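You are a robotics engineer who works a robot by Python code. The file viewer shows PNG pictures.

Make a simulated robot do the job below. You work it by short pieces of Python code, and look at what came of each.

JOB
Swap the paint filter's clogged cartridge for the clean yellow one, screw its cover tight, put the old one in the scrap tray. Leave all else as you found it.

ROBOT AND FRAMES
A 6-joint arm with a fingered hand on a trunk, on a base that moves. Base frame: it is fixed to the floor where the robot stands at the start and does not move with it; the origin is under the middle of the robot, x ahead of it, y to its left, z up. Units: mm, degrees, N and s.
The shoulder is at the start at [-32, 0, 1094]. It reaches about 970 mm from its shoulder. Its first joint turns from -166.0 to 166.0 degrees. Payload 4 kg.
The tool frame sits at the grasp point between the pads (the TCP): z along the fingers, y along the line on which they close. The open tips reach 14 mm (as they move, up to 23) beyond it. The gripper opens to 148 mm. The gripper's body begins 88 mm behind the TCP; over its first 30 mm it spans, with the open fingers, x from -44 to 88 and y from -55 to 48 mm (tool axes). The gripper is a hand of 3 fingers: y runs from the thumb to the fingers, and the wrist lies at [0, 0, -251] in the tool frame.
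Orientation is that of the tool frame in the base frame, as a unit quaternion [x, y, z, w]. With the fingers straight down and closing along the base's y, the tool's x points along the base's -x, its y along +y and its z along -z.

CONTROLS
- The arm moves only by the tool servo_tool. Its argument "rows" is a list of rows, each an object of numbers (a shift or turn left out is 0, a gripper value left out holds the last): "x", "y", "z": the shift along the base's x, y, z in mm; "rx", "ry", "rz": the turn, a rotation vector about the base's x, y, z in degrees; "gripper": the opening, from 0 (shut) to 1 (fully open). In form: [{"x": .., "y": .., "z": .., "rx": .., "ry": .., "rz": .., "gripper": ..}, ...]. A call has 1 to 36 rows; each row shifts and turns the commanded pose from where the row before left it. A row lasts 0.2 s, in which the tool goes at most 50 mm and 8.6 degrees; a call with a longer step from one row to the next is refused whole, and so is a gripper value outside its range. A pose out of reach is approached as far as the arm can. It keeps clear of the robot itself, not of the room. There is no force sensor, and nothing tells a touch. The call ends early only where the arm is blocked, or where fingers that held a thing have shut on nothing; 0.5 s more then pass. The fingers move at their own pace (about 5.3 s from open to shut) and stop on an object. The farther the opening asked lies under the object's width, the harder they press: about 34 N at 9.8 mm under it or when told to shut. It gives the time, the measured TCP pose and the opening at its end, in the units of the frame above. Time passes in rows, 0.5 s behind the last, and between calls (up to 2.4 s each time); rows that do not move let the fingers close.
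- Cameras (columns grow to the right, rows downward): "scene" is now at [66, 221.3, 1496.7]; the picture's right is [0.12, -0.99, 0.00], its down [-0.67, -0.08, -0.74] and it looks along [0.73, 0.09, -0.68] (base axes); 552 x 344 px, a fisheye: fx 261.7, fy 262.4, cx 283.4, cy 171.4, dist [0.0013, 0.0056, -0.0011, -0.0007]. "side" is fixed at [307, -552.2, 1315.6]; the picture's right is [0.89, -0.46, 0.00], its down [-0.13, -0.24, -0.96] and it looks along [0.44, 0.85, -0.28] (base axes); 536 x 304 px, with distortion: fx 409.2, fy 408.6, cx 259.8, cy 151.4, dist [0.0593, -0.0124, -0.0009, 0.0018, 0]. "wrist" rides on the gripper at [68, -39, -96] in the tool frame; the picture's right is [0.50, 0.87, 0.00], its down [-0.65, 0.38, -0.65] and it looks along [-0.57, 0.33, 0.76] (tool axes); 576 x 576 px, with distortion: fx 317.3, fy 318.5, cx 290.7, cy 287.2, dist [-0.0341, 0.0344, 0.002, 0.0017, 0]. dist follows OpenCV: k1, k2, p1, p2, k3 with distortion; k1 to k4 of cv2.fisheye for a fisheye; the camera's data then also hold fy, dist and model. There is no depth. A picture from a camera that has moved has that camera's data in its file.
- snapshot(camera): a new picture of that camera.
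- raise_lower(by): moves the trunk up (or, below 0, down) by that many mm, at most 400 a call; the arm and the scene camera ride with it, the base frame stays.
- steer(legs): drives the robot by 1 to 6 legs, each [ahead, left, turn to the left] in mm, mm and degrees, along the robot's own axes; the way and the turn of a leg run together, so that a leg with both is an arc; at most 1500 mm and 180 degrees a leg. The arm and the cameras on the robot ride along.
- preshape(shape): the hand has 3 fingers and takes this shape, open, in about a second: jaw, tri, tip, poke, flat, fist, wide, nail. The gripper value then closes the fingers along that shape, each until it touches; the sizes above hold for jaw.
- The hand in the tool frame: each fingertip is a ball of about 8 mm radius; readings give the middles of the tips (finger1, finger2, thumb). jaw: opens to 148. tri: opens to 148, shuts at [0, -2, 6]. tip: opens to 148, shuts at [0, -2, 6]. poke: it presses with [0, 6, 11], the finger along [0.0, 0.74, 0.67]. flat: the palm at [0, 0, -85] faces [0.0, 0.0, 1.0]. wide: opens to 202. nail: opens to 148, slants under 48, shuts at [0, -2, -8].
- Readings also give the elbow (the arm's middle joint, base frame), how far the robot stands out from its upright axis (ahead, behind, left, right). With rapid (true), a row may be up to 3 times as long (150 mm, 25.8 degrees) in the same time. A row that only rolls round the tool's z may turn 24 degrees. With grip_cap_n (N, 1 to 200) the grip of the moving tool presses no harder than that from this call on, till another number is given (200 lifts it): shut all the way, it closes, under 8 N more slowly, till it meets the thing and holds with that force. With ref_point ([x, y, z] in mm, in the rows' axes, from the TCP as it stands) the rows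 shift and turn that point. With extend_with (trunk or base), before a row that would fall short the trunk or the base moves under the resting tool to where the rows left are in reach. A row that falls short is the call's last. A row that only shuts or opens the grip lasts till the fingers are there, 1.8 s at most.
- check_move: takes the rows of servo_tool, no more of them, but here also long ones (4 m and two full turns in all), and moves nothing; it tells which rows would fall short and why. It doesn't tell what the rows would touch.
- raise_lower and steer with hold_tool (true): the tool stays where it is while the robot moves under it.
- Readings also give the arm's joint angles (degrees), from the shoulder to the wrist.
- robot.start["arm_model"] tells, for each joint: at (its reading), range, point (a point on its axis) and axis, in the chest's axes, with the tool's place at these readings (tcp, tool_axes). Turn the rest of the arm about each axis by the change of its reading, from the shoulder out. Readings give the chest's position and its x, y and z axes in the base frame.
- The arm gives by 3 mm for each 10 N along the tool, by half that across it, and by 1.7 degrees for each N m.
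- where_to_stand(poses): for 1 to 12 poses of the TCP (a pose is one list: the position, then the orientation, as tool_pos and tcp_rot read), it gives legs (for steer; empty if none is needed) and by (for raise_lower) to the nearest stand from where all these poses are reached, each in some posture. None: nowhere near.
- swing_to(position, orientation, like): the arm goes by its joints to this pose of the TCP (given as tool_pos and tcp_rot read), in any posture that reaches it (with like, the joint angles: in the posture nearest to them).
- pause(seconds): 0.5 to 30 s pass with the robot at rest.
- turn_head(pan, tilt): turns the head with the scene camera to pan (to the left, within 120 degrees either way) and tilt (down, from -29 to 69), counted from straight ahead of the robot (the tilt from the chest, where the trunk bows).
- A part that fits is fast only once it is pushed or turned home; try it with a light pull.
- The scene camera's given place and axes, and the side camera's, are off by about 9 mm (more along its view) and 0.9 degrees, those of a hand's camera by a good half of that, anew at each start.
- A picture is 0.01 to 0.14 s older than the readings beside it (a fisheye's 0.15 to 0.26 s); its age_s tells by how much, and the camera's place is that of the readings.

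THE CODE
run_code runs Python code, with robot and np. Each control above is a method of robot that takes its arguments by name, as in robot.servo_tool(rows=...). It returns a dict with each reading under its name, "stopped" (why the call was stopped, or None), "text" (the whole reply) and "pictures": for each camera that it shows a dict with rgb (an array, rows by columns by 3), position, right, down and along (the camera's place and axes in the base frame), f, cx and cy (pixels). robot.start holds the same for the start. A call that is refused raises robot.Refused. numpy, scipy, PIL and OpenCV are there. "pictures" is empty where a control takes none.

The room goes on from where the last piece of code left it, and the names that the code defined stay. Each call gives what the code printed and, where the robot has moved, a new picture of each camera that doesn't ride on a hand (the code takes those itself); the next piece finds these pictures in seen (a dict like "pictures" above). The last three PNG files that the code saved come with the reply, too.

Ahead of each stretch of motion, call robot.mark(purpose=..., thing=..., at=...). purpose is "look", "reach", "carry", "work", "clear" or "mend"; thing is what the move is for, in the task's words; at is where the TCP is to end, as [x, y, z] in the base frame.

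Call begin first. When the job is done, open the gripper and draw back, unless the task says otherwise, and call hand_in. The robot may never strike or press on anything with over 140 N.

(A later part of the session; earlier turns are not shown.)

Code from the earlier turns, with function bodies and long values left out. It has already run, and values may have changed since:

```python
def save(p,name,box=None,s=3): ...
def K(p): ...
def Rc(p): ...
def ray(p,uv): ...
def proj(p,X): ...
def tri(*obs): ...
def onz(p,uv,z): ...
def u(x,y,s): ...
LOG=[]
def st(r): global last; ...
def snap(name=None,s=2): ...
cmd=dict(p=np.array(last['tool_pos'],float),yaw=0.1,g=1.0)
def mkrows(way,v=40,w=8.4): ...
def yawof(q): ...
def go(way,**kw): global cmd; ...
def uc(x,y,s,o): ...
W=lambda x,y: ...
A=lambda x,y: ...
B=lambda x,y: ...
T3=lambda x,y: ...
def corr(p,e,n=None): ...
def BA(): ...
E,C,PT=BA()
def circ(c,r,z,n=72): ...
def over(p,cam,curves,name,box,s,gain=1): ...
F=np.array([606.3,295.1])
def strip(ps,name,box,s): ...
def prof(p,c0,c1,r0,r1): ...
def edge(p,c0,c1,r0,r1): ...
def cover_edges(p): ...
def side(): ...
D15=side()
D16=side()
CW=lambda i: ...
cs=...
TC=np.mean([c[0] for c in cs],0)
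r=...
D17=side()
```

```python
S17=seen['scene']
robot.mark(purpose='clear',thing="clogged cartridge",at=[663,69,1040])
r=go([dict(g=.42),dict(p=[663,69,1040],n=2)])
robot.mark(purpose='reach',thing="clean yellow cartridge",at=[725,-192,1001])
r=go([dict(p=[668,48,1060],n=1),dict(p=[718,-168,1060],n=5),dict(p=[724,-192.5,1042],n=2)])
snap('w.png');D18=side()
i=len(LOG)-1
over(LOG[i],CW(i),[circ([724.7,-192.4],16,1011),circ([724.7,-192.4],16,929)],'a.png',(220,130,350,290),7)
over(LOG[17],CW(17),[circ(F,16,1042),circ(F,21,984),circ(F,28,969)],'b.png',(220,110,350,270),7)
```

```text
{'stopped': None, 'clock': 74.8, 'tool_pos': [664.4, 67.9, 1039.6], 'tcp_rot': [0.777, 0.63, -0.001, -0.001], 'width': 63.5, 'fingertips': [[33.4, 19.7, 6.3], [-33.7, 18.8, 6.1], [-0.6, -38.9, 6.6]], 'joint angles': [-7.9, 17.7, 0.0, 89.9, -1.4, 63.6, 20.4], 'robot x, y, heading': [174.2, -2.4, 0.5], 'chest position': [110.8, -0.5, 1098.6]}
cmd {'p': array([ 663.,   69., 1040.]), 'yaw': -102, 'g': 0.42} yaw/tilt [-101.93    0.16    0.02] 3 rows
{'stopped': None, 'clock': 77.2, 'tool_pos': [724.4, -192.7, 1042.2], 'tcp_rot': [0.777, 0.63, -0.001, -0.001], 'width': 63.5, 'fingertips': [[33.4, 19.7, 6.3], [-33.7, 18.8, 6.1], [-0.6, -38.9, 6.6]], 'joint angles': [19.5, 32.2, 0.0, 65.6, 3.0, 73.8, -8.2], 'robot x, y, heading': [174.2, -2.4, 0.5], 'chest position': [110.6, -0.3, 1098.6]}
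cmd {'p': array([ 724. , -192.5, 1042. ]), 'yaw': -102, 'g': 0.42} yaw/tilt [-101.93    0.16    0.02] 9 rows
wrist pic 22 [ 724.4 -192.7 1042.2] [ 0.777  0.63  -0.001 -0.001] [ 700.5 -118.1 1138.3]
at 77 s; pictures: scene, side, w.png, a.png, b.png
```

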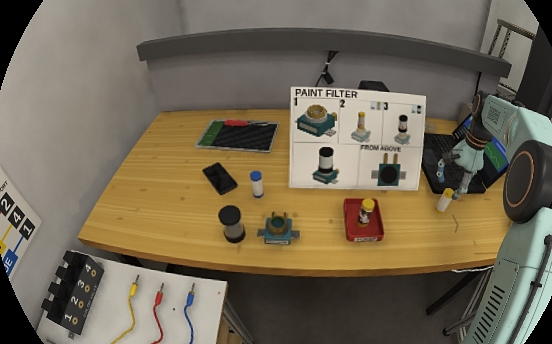

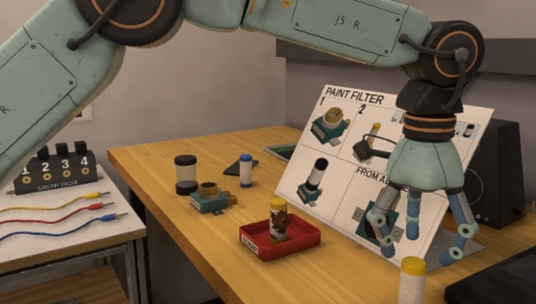

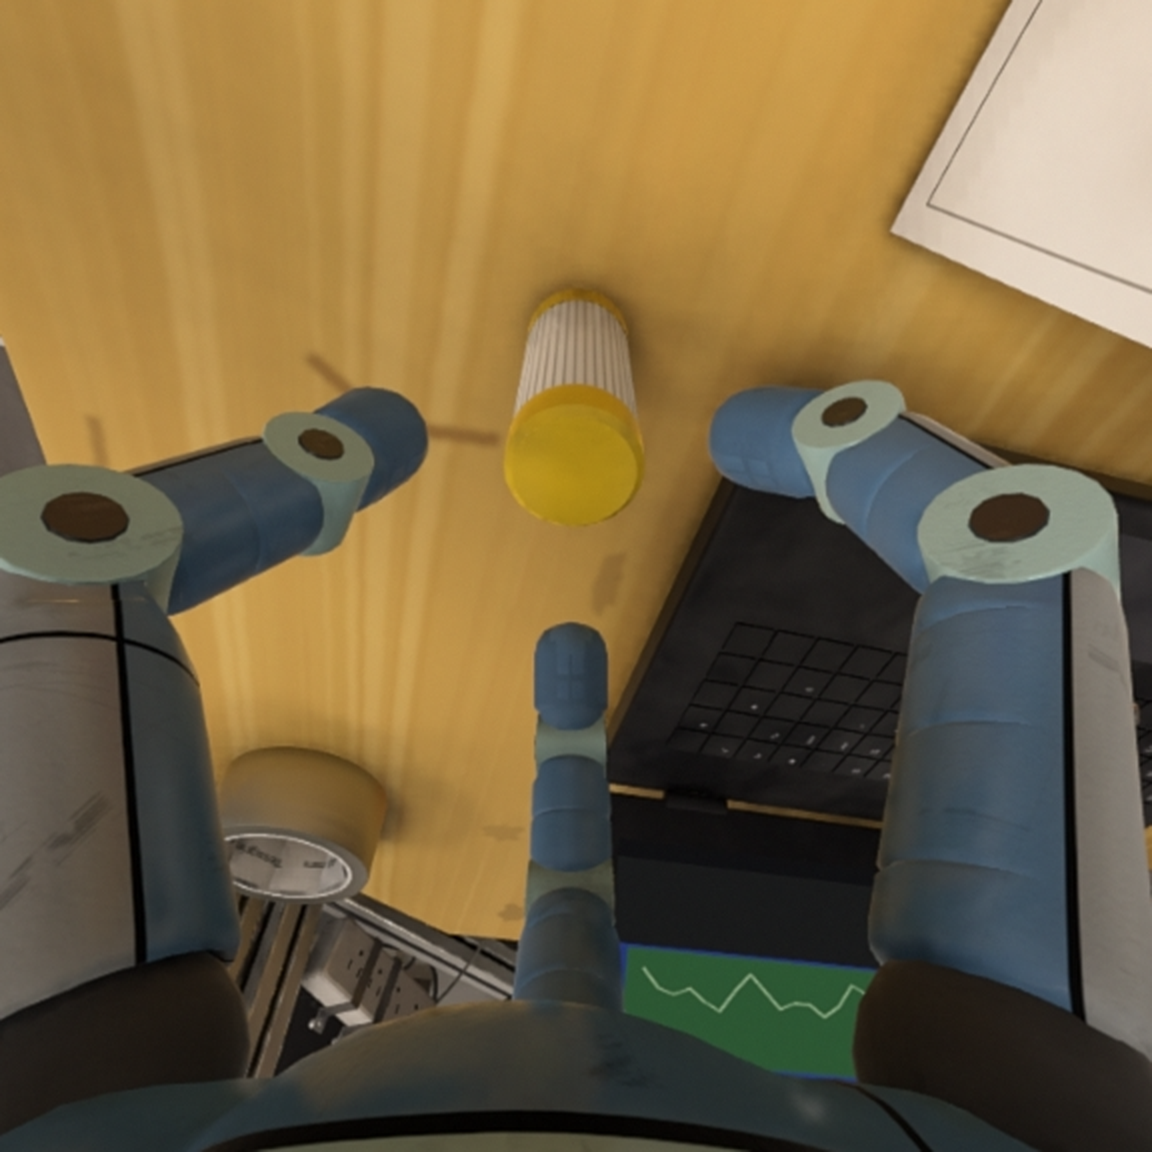

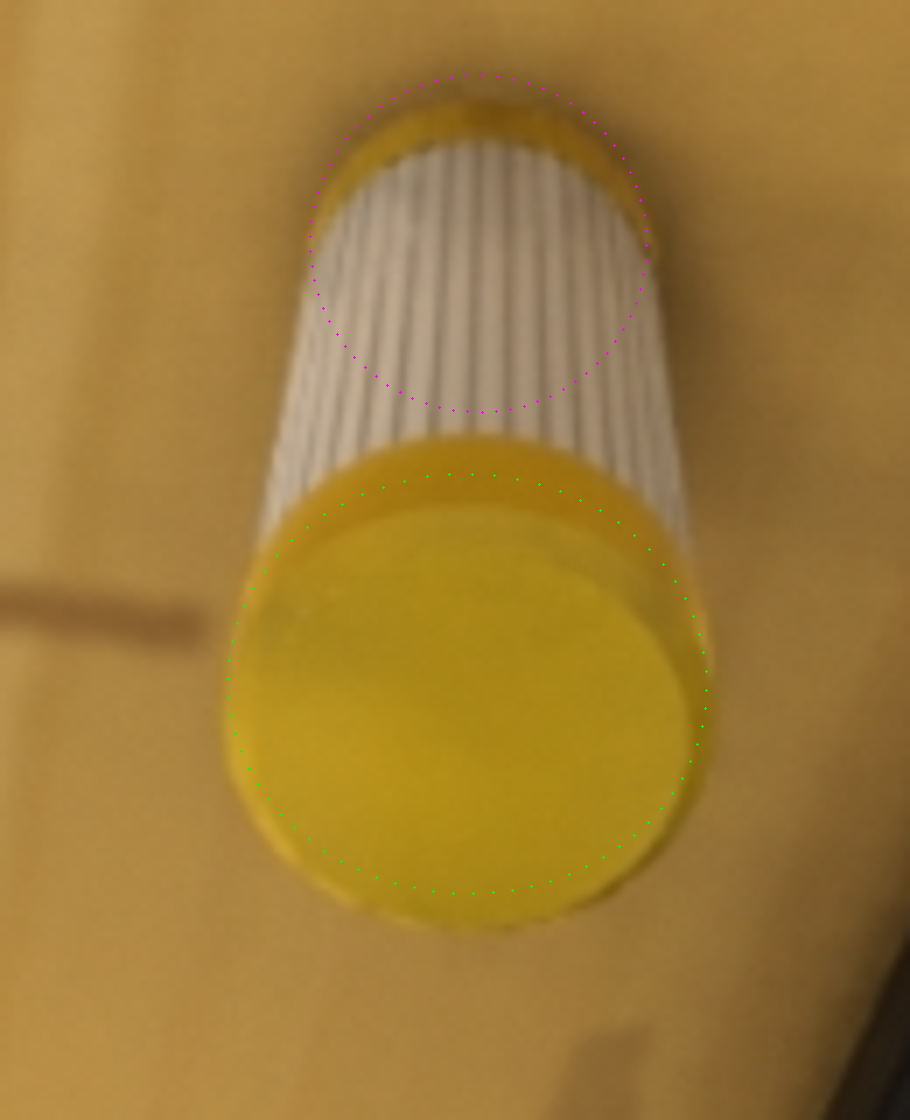

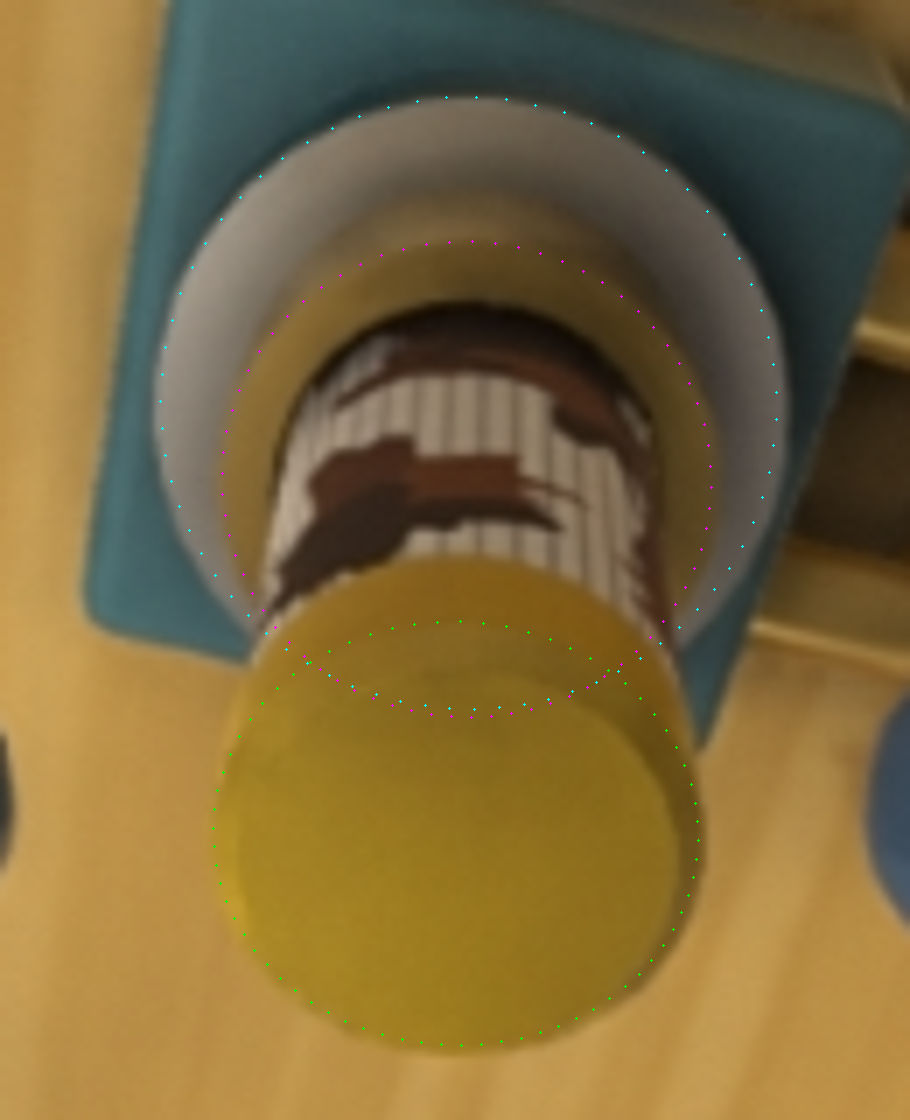

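```python
r=go([dict(p=[725,-193.2,1001.5],n=3,g=.30),dict(g=0)],grip_cap_n=30)
snap('w1.png')
if 25<r['width']<34:
    robot.mark(purpose='carry',thing="clean yellow cartridge",at=[606,295,1032])
    r=go([dict(p=[725,-193.2,1020],n=1),dict(p=[716,-185,1052],n=1),dict(p=[690,-135,1100],n=2),dict(p=[655,-20,1122],n=3),dict(p=[625,140,1122],n=4),dict(p=[610,255,1102],n=3),dict(p=[606.3,288,1085],n=1),dict(p=[606.3,295.1,1065],n=2)])
    snap('w.png');D19=side()
    strip([D16,D19],'a.png',(175,130,245,220),10)
```

```text
{'stopped': None, 'clock': 79.0, 'tool_pos': [725.6, -193.1, 1002.1], 'tcp_rot': [0.777, 0.63, -0.001, -0.001], 'width': 34.4, 'fingertips': [[17.3, 10.1, 4.2], [-17.7, 10.2, 3.9], [-0.3, -23.2, 4.4]], 'joint angles': [19.3, 34.0, 0.0, 69.1, 3.1, 68.5, -8.2], 'robot x, y, heading': [174.2, -2.4, 0.5], 'chest position': [110.8, -0.5, 1098.6]}
cmd {'p': array([ 725. , -193.2, 1001.5]), 'yaw': -102, 'g': 0} yaw/tilt [-101.93    0.16    0.02] 4 rows
wrist pic 23 [ 725.6 -193.1 1002.1] [ 0.777  0.63  -0.001 -0.001] [ 700.9 -118.2 1096.8]
at 79 s; pictures: scene, side, w1.png
```

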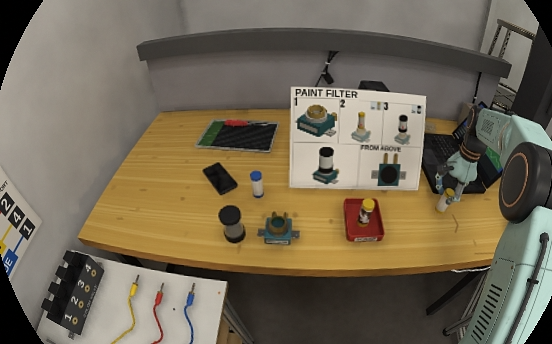

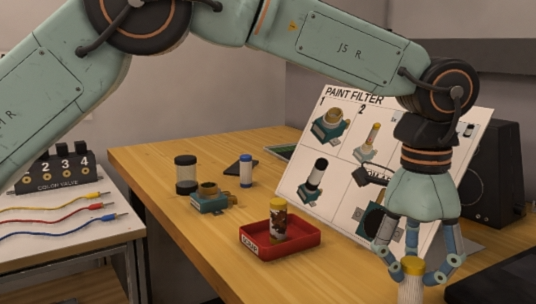

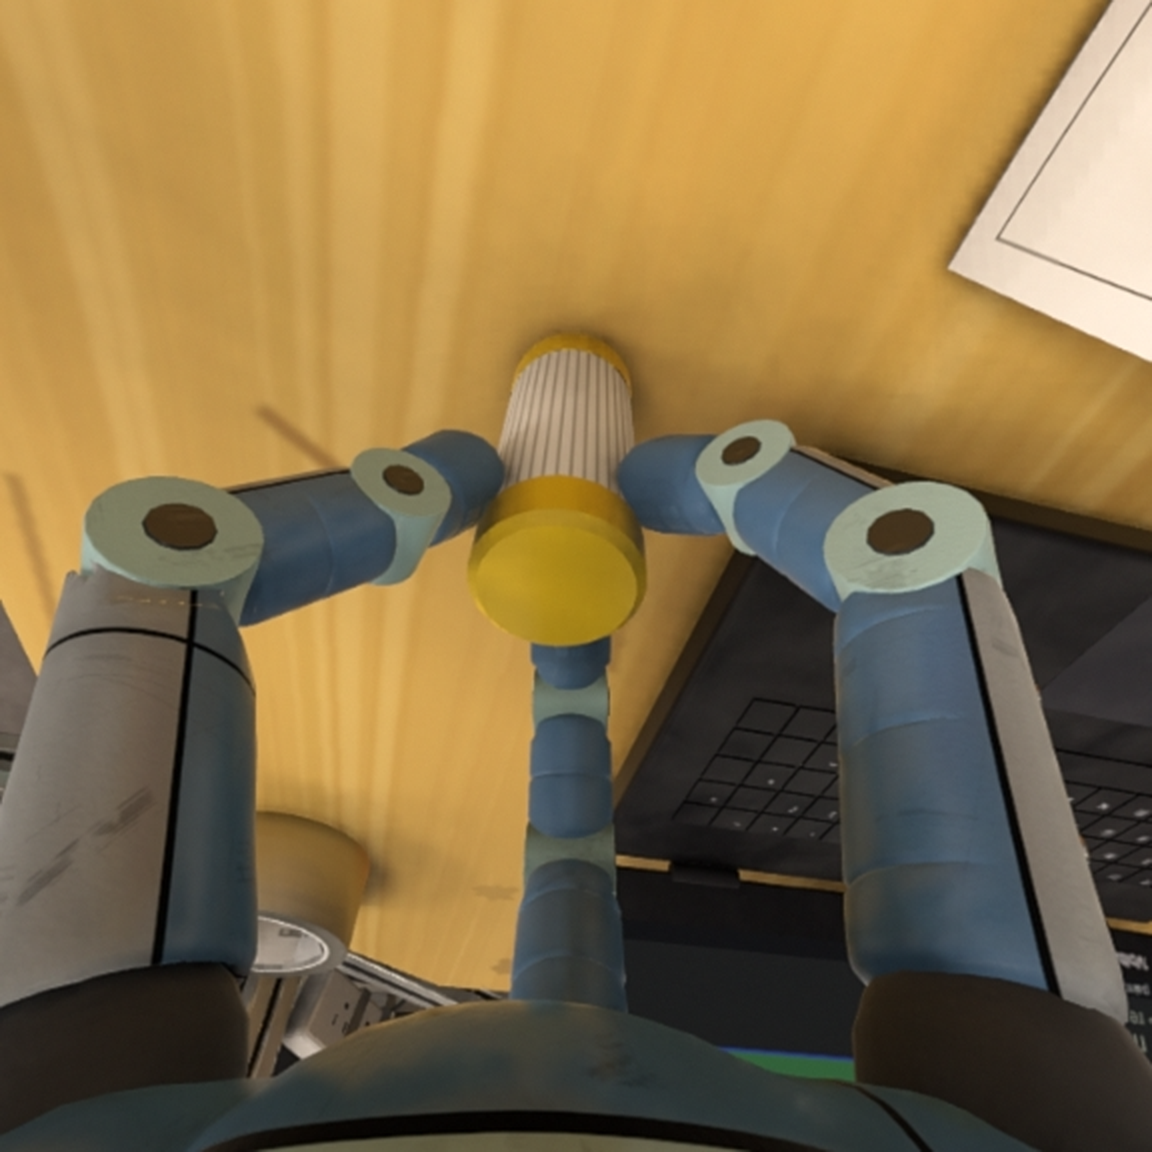

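```python
robot.mark(purpose='carry',thing="clean yellow cartridge",at=[606,295,1032])
r=go([dict(p=[725,-193.2,1008],n=1),dict(p=[725,-193.2,1020],n=1)])
snap('w.png');
```

```text
{'stopped': None, 'clock': 79.9, 'tool_pos': [724.9, -192.6, 1020.4], 'tcp_rot': [0.777, 0.63, -0.001, -0.001], 'width': 34.7, 'fingertips': [[17.3, 10.1, 4.2], [-17.7, 10.2, 3.9], [-0.3, -23.2, 4.4]], 'joint angles': [19.4, 33.1, 0.0, 67.5, 3.0, 71.0, -8.2], 'robot x, y, heading': [174.2, -2.4, 0.5], 'chest position': [110.8, -0.5, 1098.6]}
cmd {'p': array([ 725. , -193.2, 1020. ]), 'yaw': -102, 'g': 0} yaw/tilt [-101.93    0.16    0.02] 2 rows
wrist pic 24 [ 724.9 -192.6 1020.4] [ 0.777  0.63  -0.001 -0.001] [ 701.4 -119.1 1114.6]
at 80 s; pictures: scene, side, w.png
```

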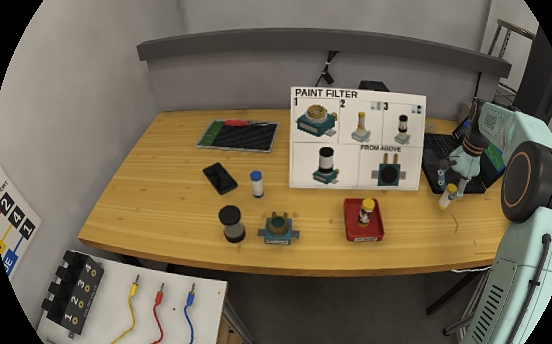

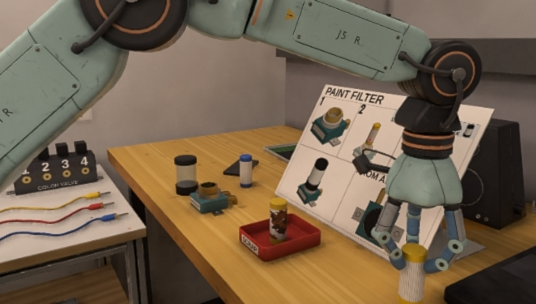

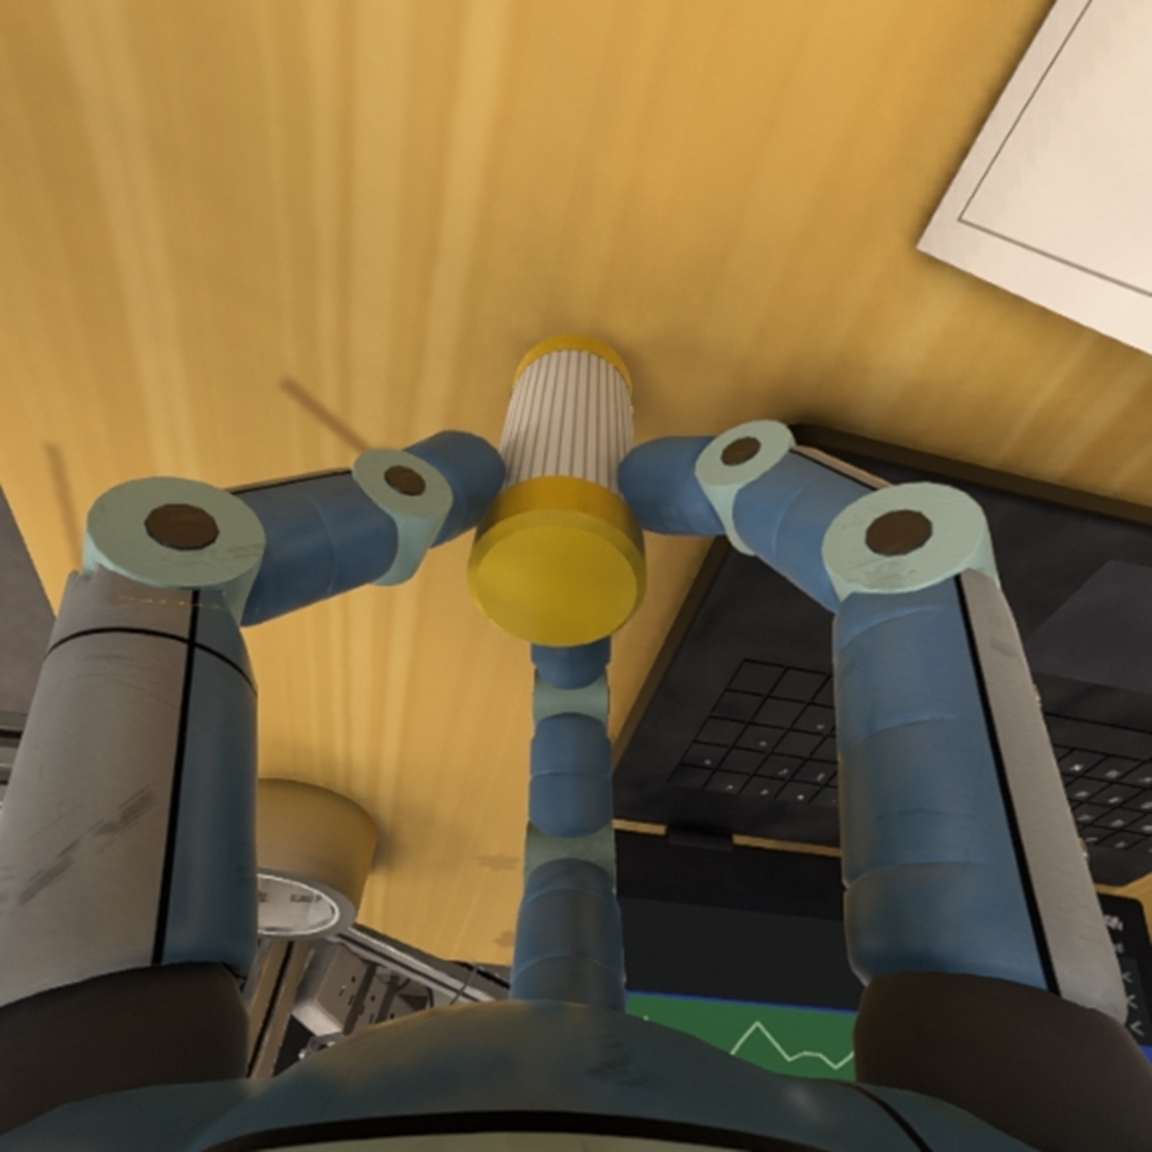

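```python
def mkrows(way,v=48,w=8.4):
    rows=[];c=dict(cmd)
    for wp in way:
        p=np.array(wp.get('p',c['p']),float);yaw=wp.get('yaw',c['yaw']);g=wp.get('g',c['g'])
        d=p-c['p'];dy=yaw-c['yaw'];t=wp.get('tilt',(0,0))
        n=max(wp.get('n',1),int(np.ceil(np.linalg.norm(d)/wp.get('v',v))),int(np.ceil(abs(dy)/wp.get('w',w))))
        for i in range(n):
            row=dict(x=d[0]/n,y=d[1]/n,z=d[2]/n,rz=dy/n,rx=t[0]/n,ry=t[1]/n)
            if g!=c['g']: row['gripper']=c['g']+(g-c['g'])*(i+1)/n
            rows.append({k:float(x) for k,x in row.items()})
        c=dict(p=p,yaw=yaw,g=g)
    return rows,c
TL=np.array([-0.31,0.95])*1.2
r=go([dict(p=[716,-185,1052],n=1),dict(p=[690,-135,1100],n=2),dict(p=[655,-20,1122],n=3),dict(p=[625,140,1122],n=4,tilt=TL),dict(p=[611,255,1102],n=3),dict(p=[607.7,288,1085],n=1),dict(p=[607.7,295.6,1065],n=2)])
snap('w.png');D19=side()
strip([D16,D19],'a.png',(175,130,245,220),10)
strip([LOG[20],LOG[-1]],'b.png',(220,50,360,330),5)
```

```text
{'stopped': None, 'clock': 83.5, 'tool_pos': [607.5, 295.1, 1064.2], 'tcp_rot': [0.777, 0.63, -0.01, -0.001], 'width': 34.7, 'fingertips': [[17.3, 10.1, 4.2], [-17.7, 10.2, 3.9], [-0.3, -23.2, 4.4]], 'joint angles': [-34.6, 22.3, 0.0, 80.4, -5.3, 70.9, 48.1], 'robot x, y, heading': [174.2, -2.4, 0.5], 'chest position': [110.8, -0.3, 1098.6]}
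cmd {'p': array([ 607.7,  295.6, 1065. ]), 'yaw': -102, 'g': 0} yaw/tilt [-101.92    0.96   -0.63] 16 rows
wrist pic 25 [ 607.5  295.1 1064.2] [ 0.777  0.63  -0.01  -0.001] [ 584.2  371.3 1159.5]
at 84 s; pictures: scene, side, w.png, a.png, b.png
```

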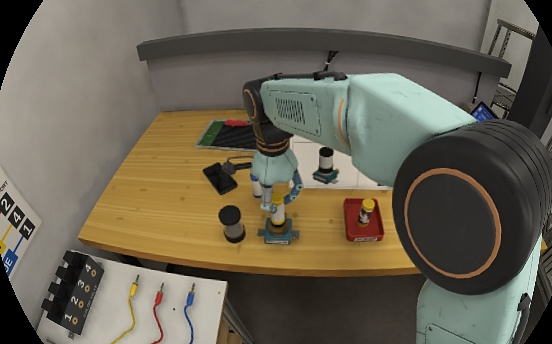

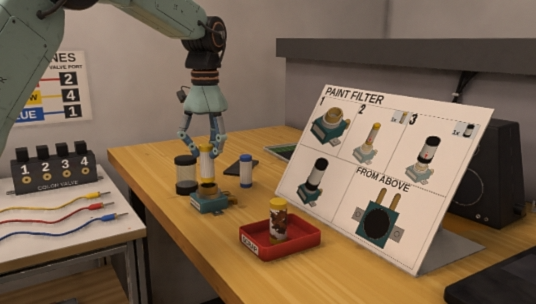

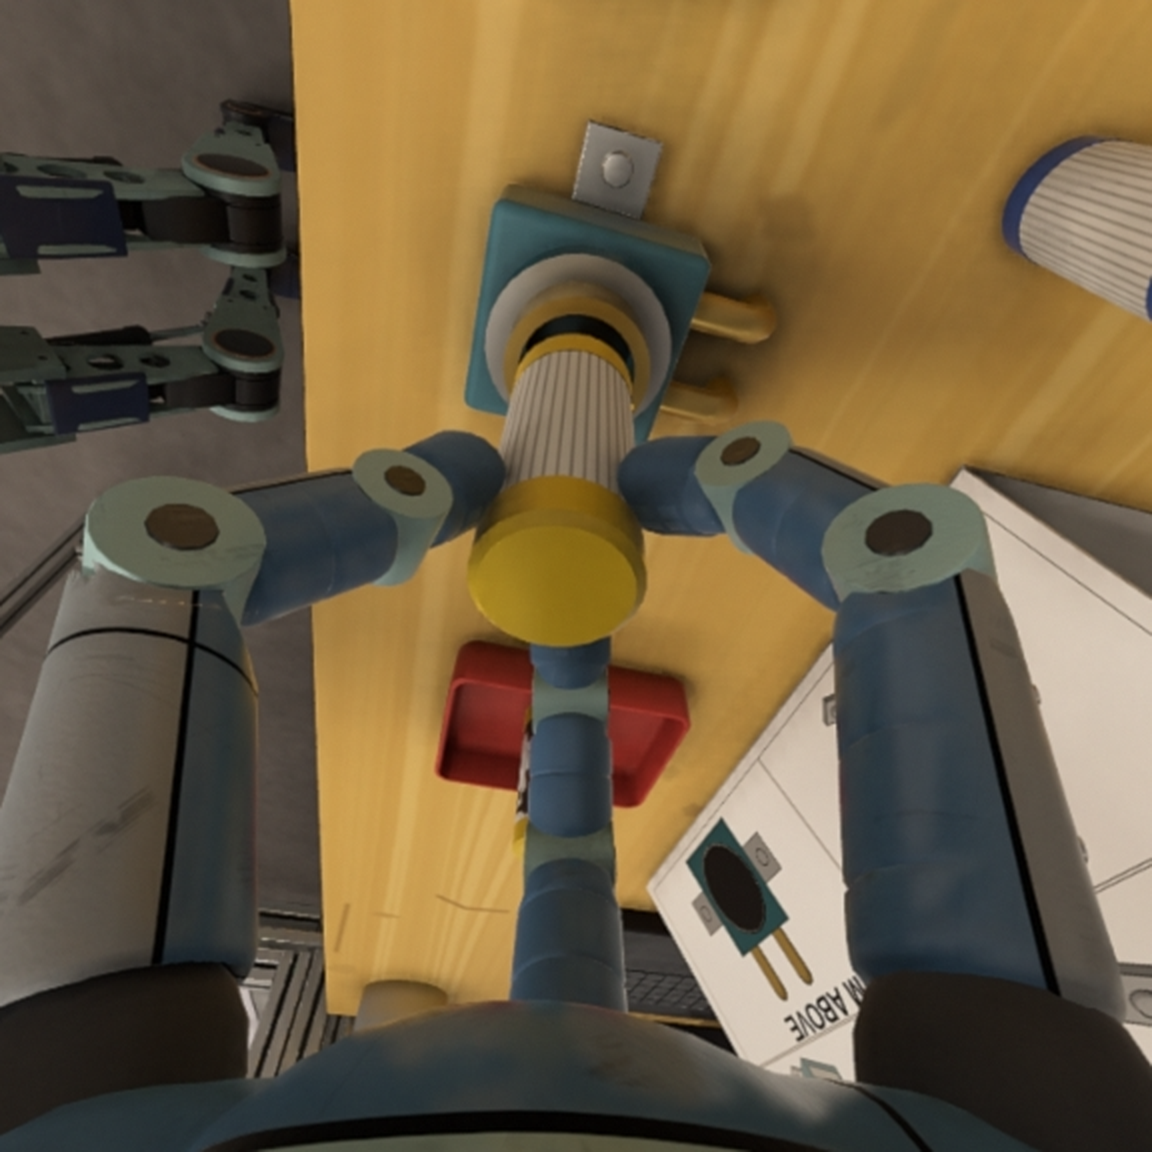

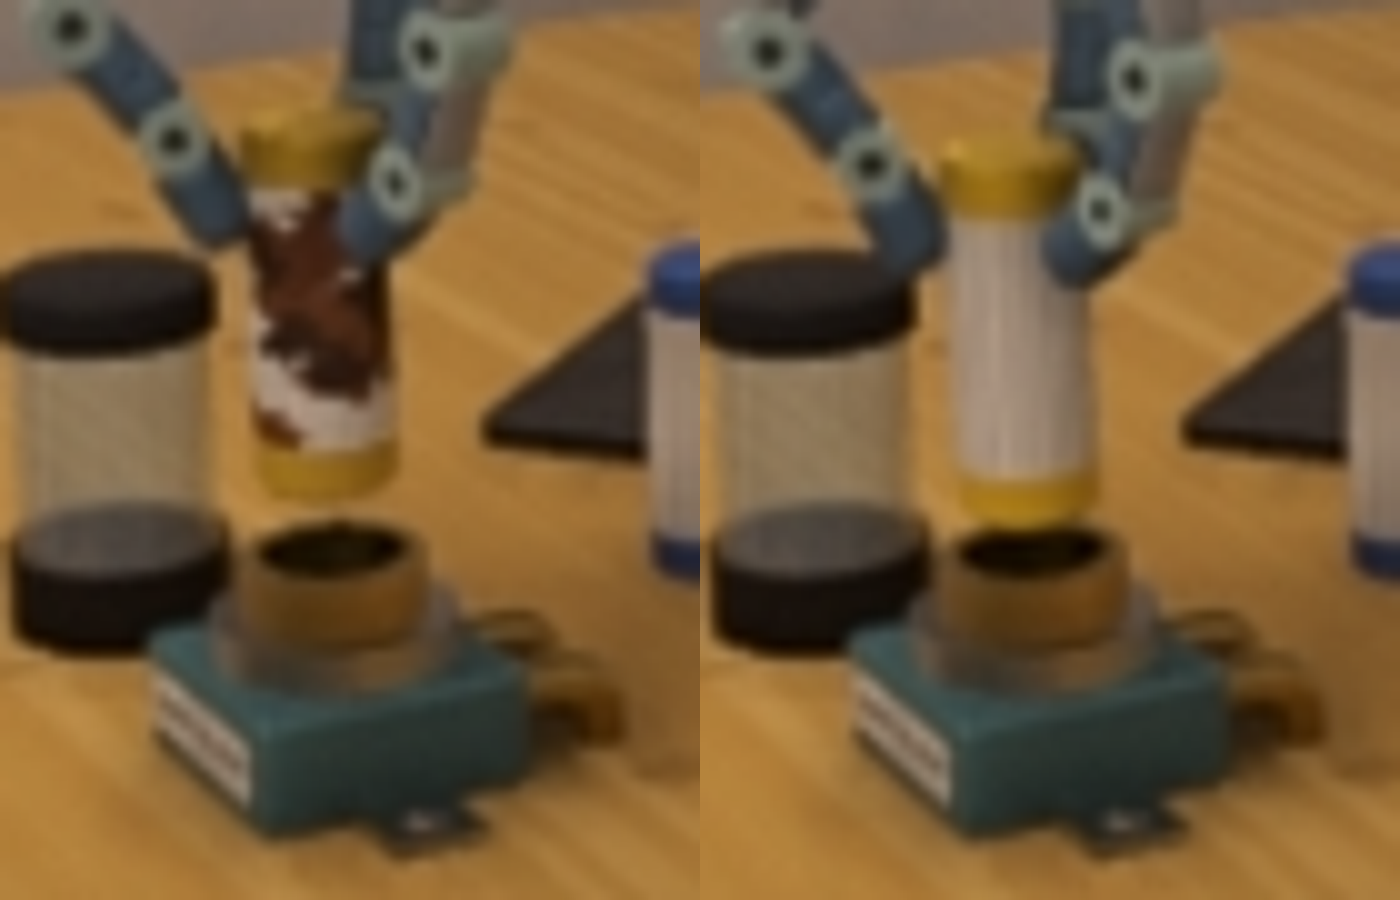

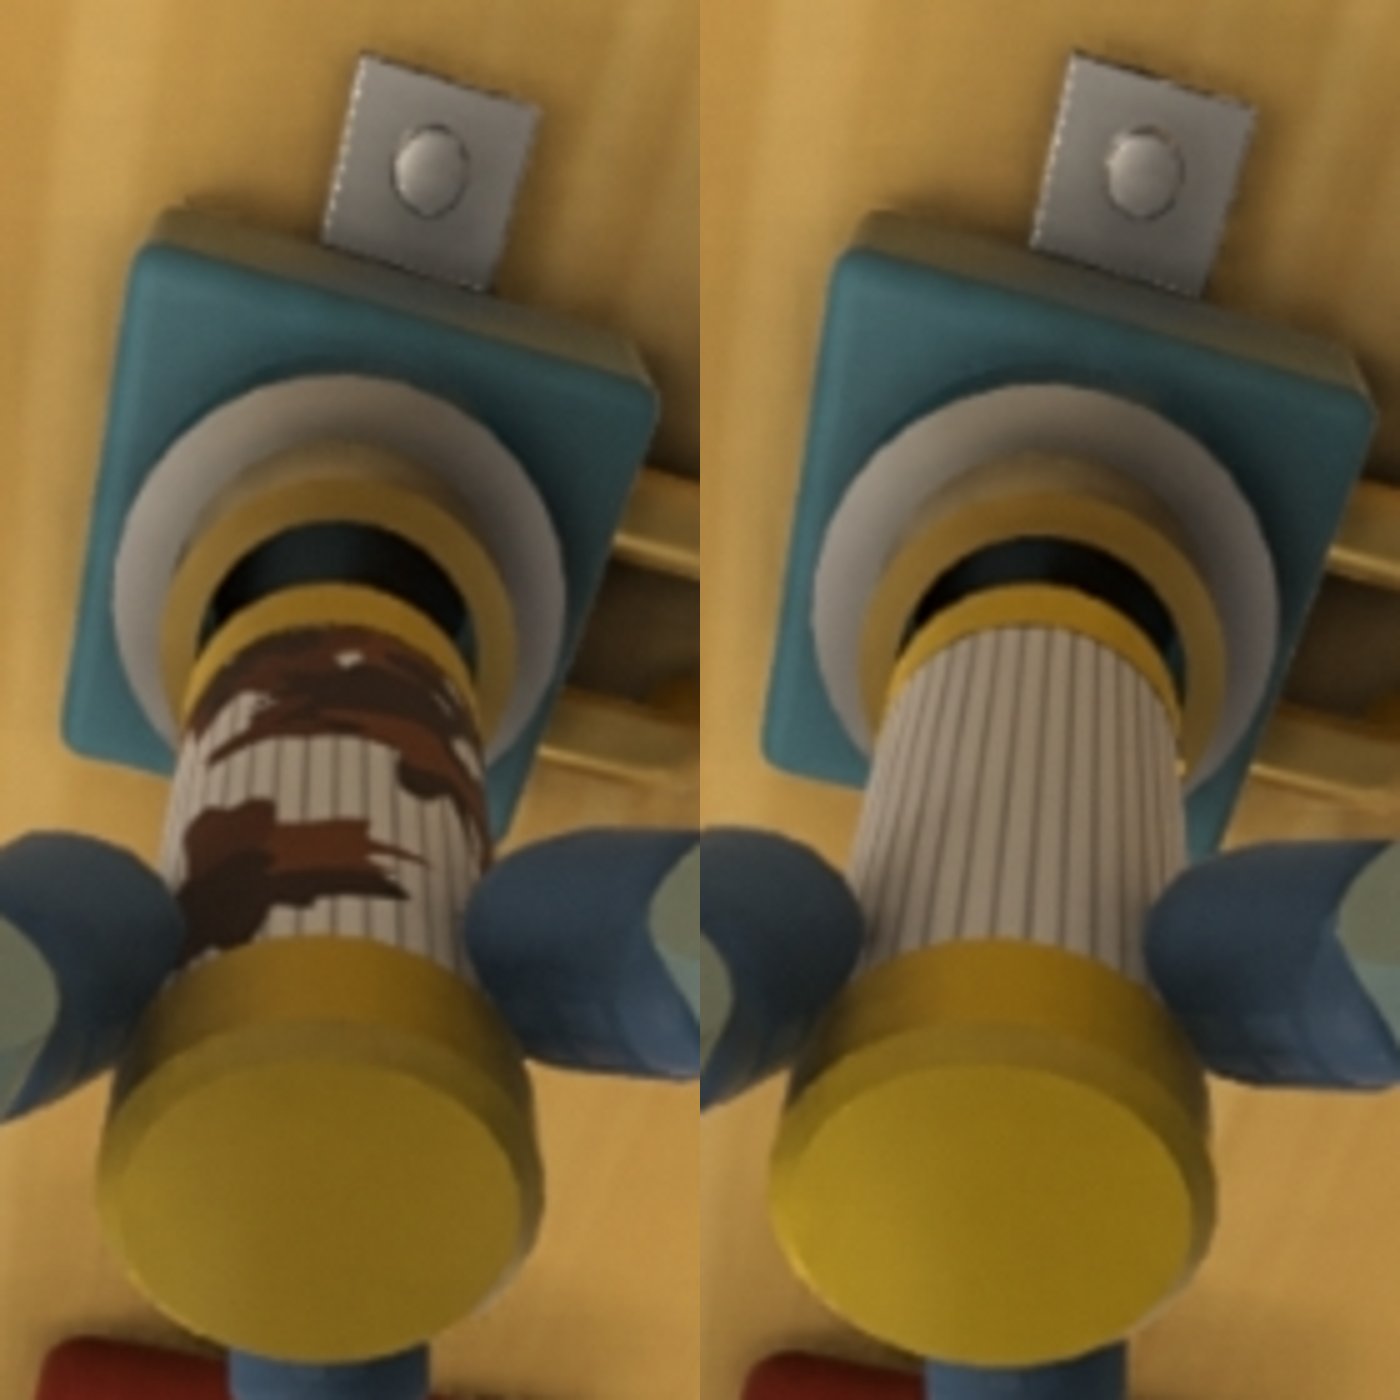

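```python
robot.mark(purpose='work',thing="clean yellow cartridge",at=[608,296,1031])
r=go([dict(p=[608.2,295.7,1058],n=1),dict(p=[608.2,295.7,1046],n=3)])
snap()
if r['tool_pos'][2]<1049:
    r=go([dict(p=[608.2,295.7,1034],n=3),dict(p=[608.2,295.7,1026],n=3)])
snap('w.png');D20=side()
strip([D15,D20],'a.png',(175,130,245,220),10)
strip([LOG[18],LOG[-1]],'b.png',(220,50,360,330),5)
```

```text
{'stopped': None, 'clock': 84.6, 'tool_pos': [608.8, 295.1, 1045.2], 'tcp_rot': [0.777, 0.63, -0.009, -0.002], 'width': 34.7, 'fingertips': [[17.3, 10.1, 4.2], [-17.7, 10.2, 3.9], [-0.3, -23.2, 4.4]], 'joint angles': [-34.3, 23.3, 0.0, 82.1, -5.3, 68.2, 48.1], 'robot x, y, heading': [174.2, -2.4, 0.5], 'chest position': [110.8, -0.5, 1098.6]}
cmd {'p': array([ 608.2,  295.7, 1046. ]), 'yaw': -102, 'g': 0} yaw/tilt [-101.93    0.95   -0.47] 4 rows
wrist pic 26 [ 608.8  295.1 1045.2] [ 0.777  0.63  -0.009 -0.002] [ 584.8  371.1 1141.6]
{'stopped': None, 'clock': 86.0, 'tool_pos': [608.2, 296.5, 1029.2], 'tcp_rot': [0.777, 0.63, -0.007, -0.002], 'width': 34.8, 'fingertips': [[17.3, 10.1, 4.2], [-17.7, 10.2, 3.9], [-0.3, -23.2, 4.4]], 'joint angles': [-34.1, 24.1, 0.0, 83.5, -5.4, 65.8, 48.1], 'robot x, y, heading': [174.2, -2.4, 0.5], 'chest position': [110.4, -0.8, 1098.6]}
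cmd {'p': array([ 608.2,  295.7, 1026. ]), 'yaw': -102, 'g': 0} yaw/tilt [-101.93    0.77   -0.33] 6 rows
wrist pic 27 [ 608.2  296.5 1029.2] [ 0.777  0.63  -0.007 -0.002] [ 586.   370.6 1125.5]
at 86 s; pictures: scene, side, w.png, a.png, b.png
```

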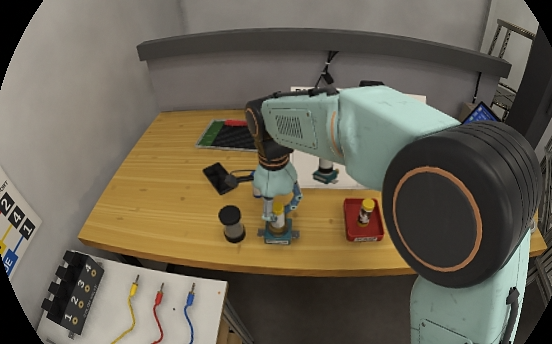

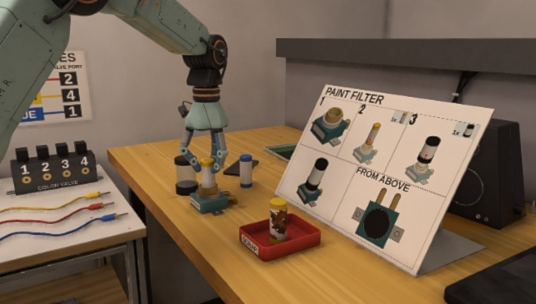

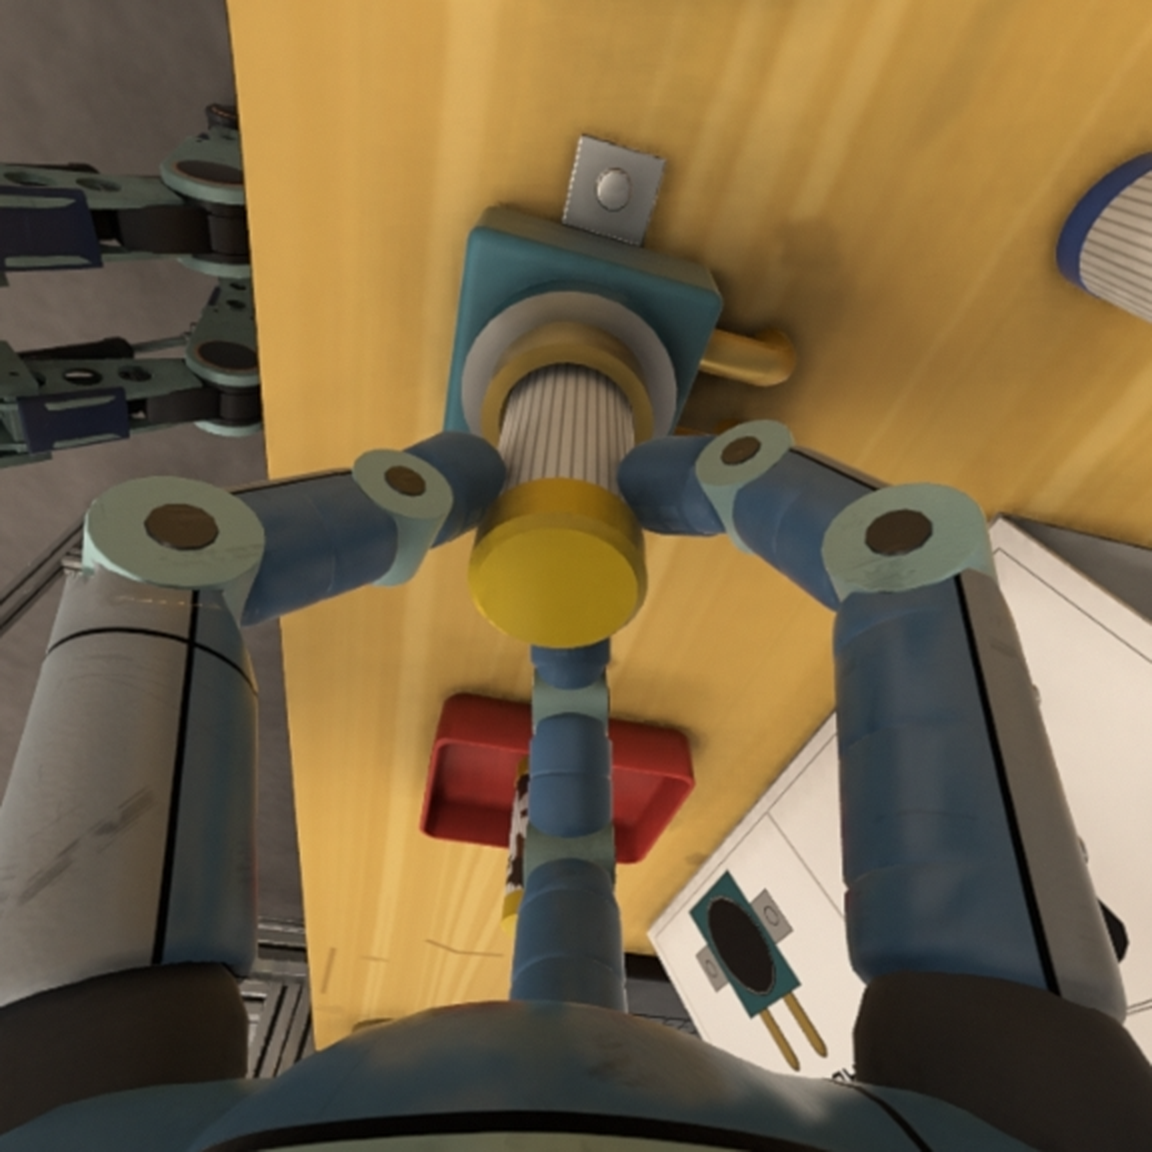

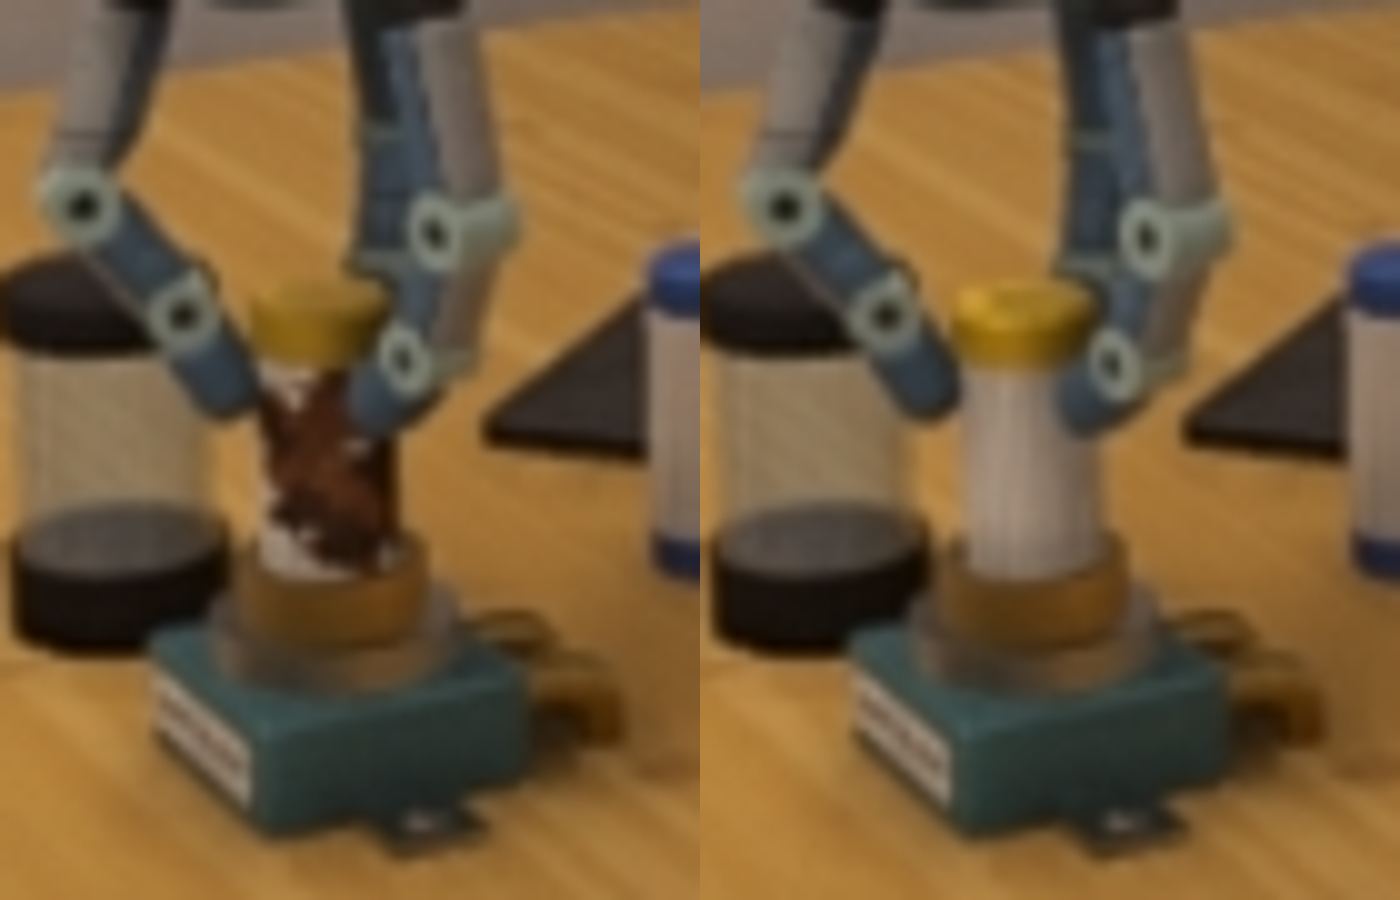

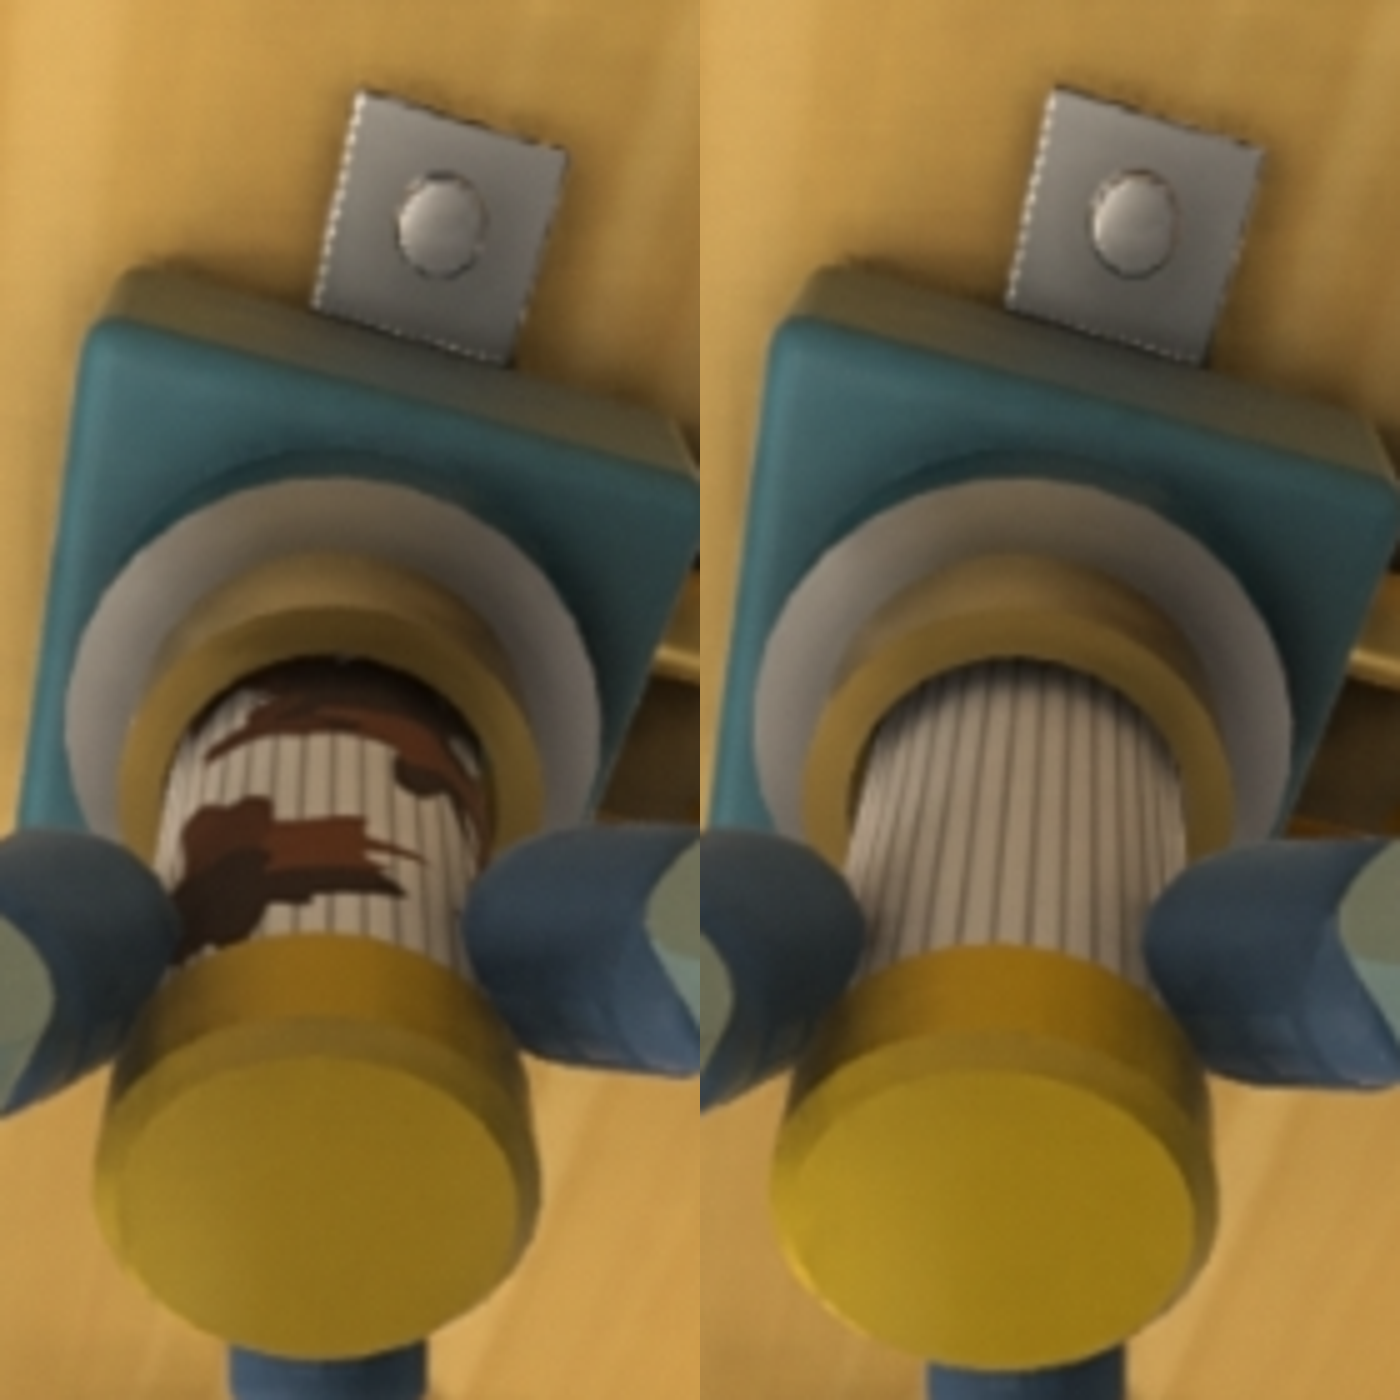

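```python
def cap_edge(p,c0=204,c1=209):
    v=p['rgb'][162:172,c0:c1,2].astype(float).mean(1);a=v[:2].mean();b=v[-2:].mean()
    return round(162+((v-b)/(a-b)).sum()-.5,2)
r=go([dict(p=[607.9,295.6,1033.5],n=2)])
snap();D21=side();print(cap_edge(D20),cap_edge(D21))
strip([D15,D20,D21],'a.png',(185,140,235,215),10)
strip([LOG[-2],LOG[-1]],'b.png',(220,50,360,330),5)
```

```text
{'stopped': None, 'clock': 86.9, 'tool_pos': [608.5, 295.8, 1033.6], 'tcp_rot': [0.776, 0.63, -0.009, -0.001], 'width': 34.7, 'fingertips': [[17.3, 10.1, 4.2], [-17.7, 10.2, 3.9], [-0.3, -23.2, 4.4]], 'joint angles': [-34.3, 23.9, 0.0, 83.3, -5.4, 66.4, 48.2], 'robot x, y, heading': [174.2, -2.4, 0.5], 'chest position': [110.8, -0.5, 1098.5]}
cmd {'p': array([ 607.9,  295.6, 1033.5]), 'yaw': -102, 'g': 0} yaw/tilt [-101.85    0.87   -0.56] 2 rows
wrist pic 28 [ 608.5  295.8 1033.6] [ 0.776  0.63  -0.009 -0.001] [ 585.   370.8 1128.5]
166.81 165.47
at 87 s; pictures: scene, side, a.png, b.png
```

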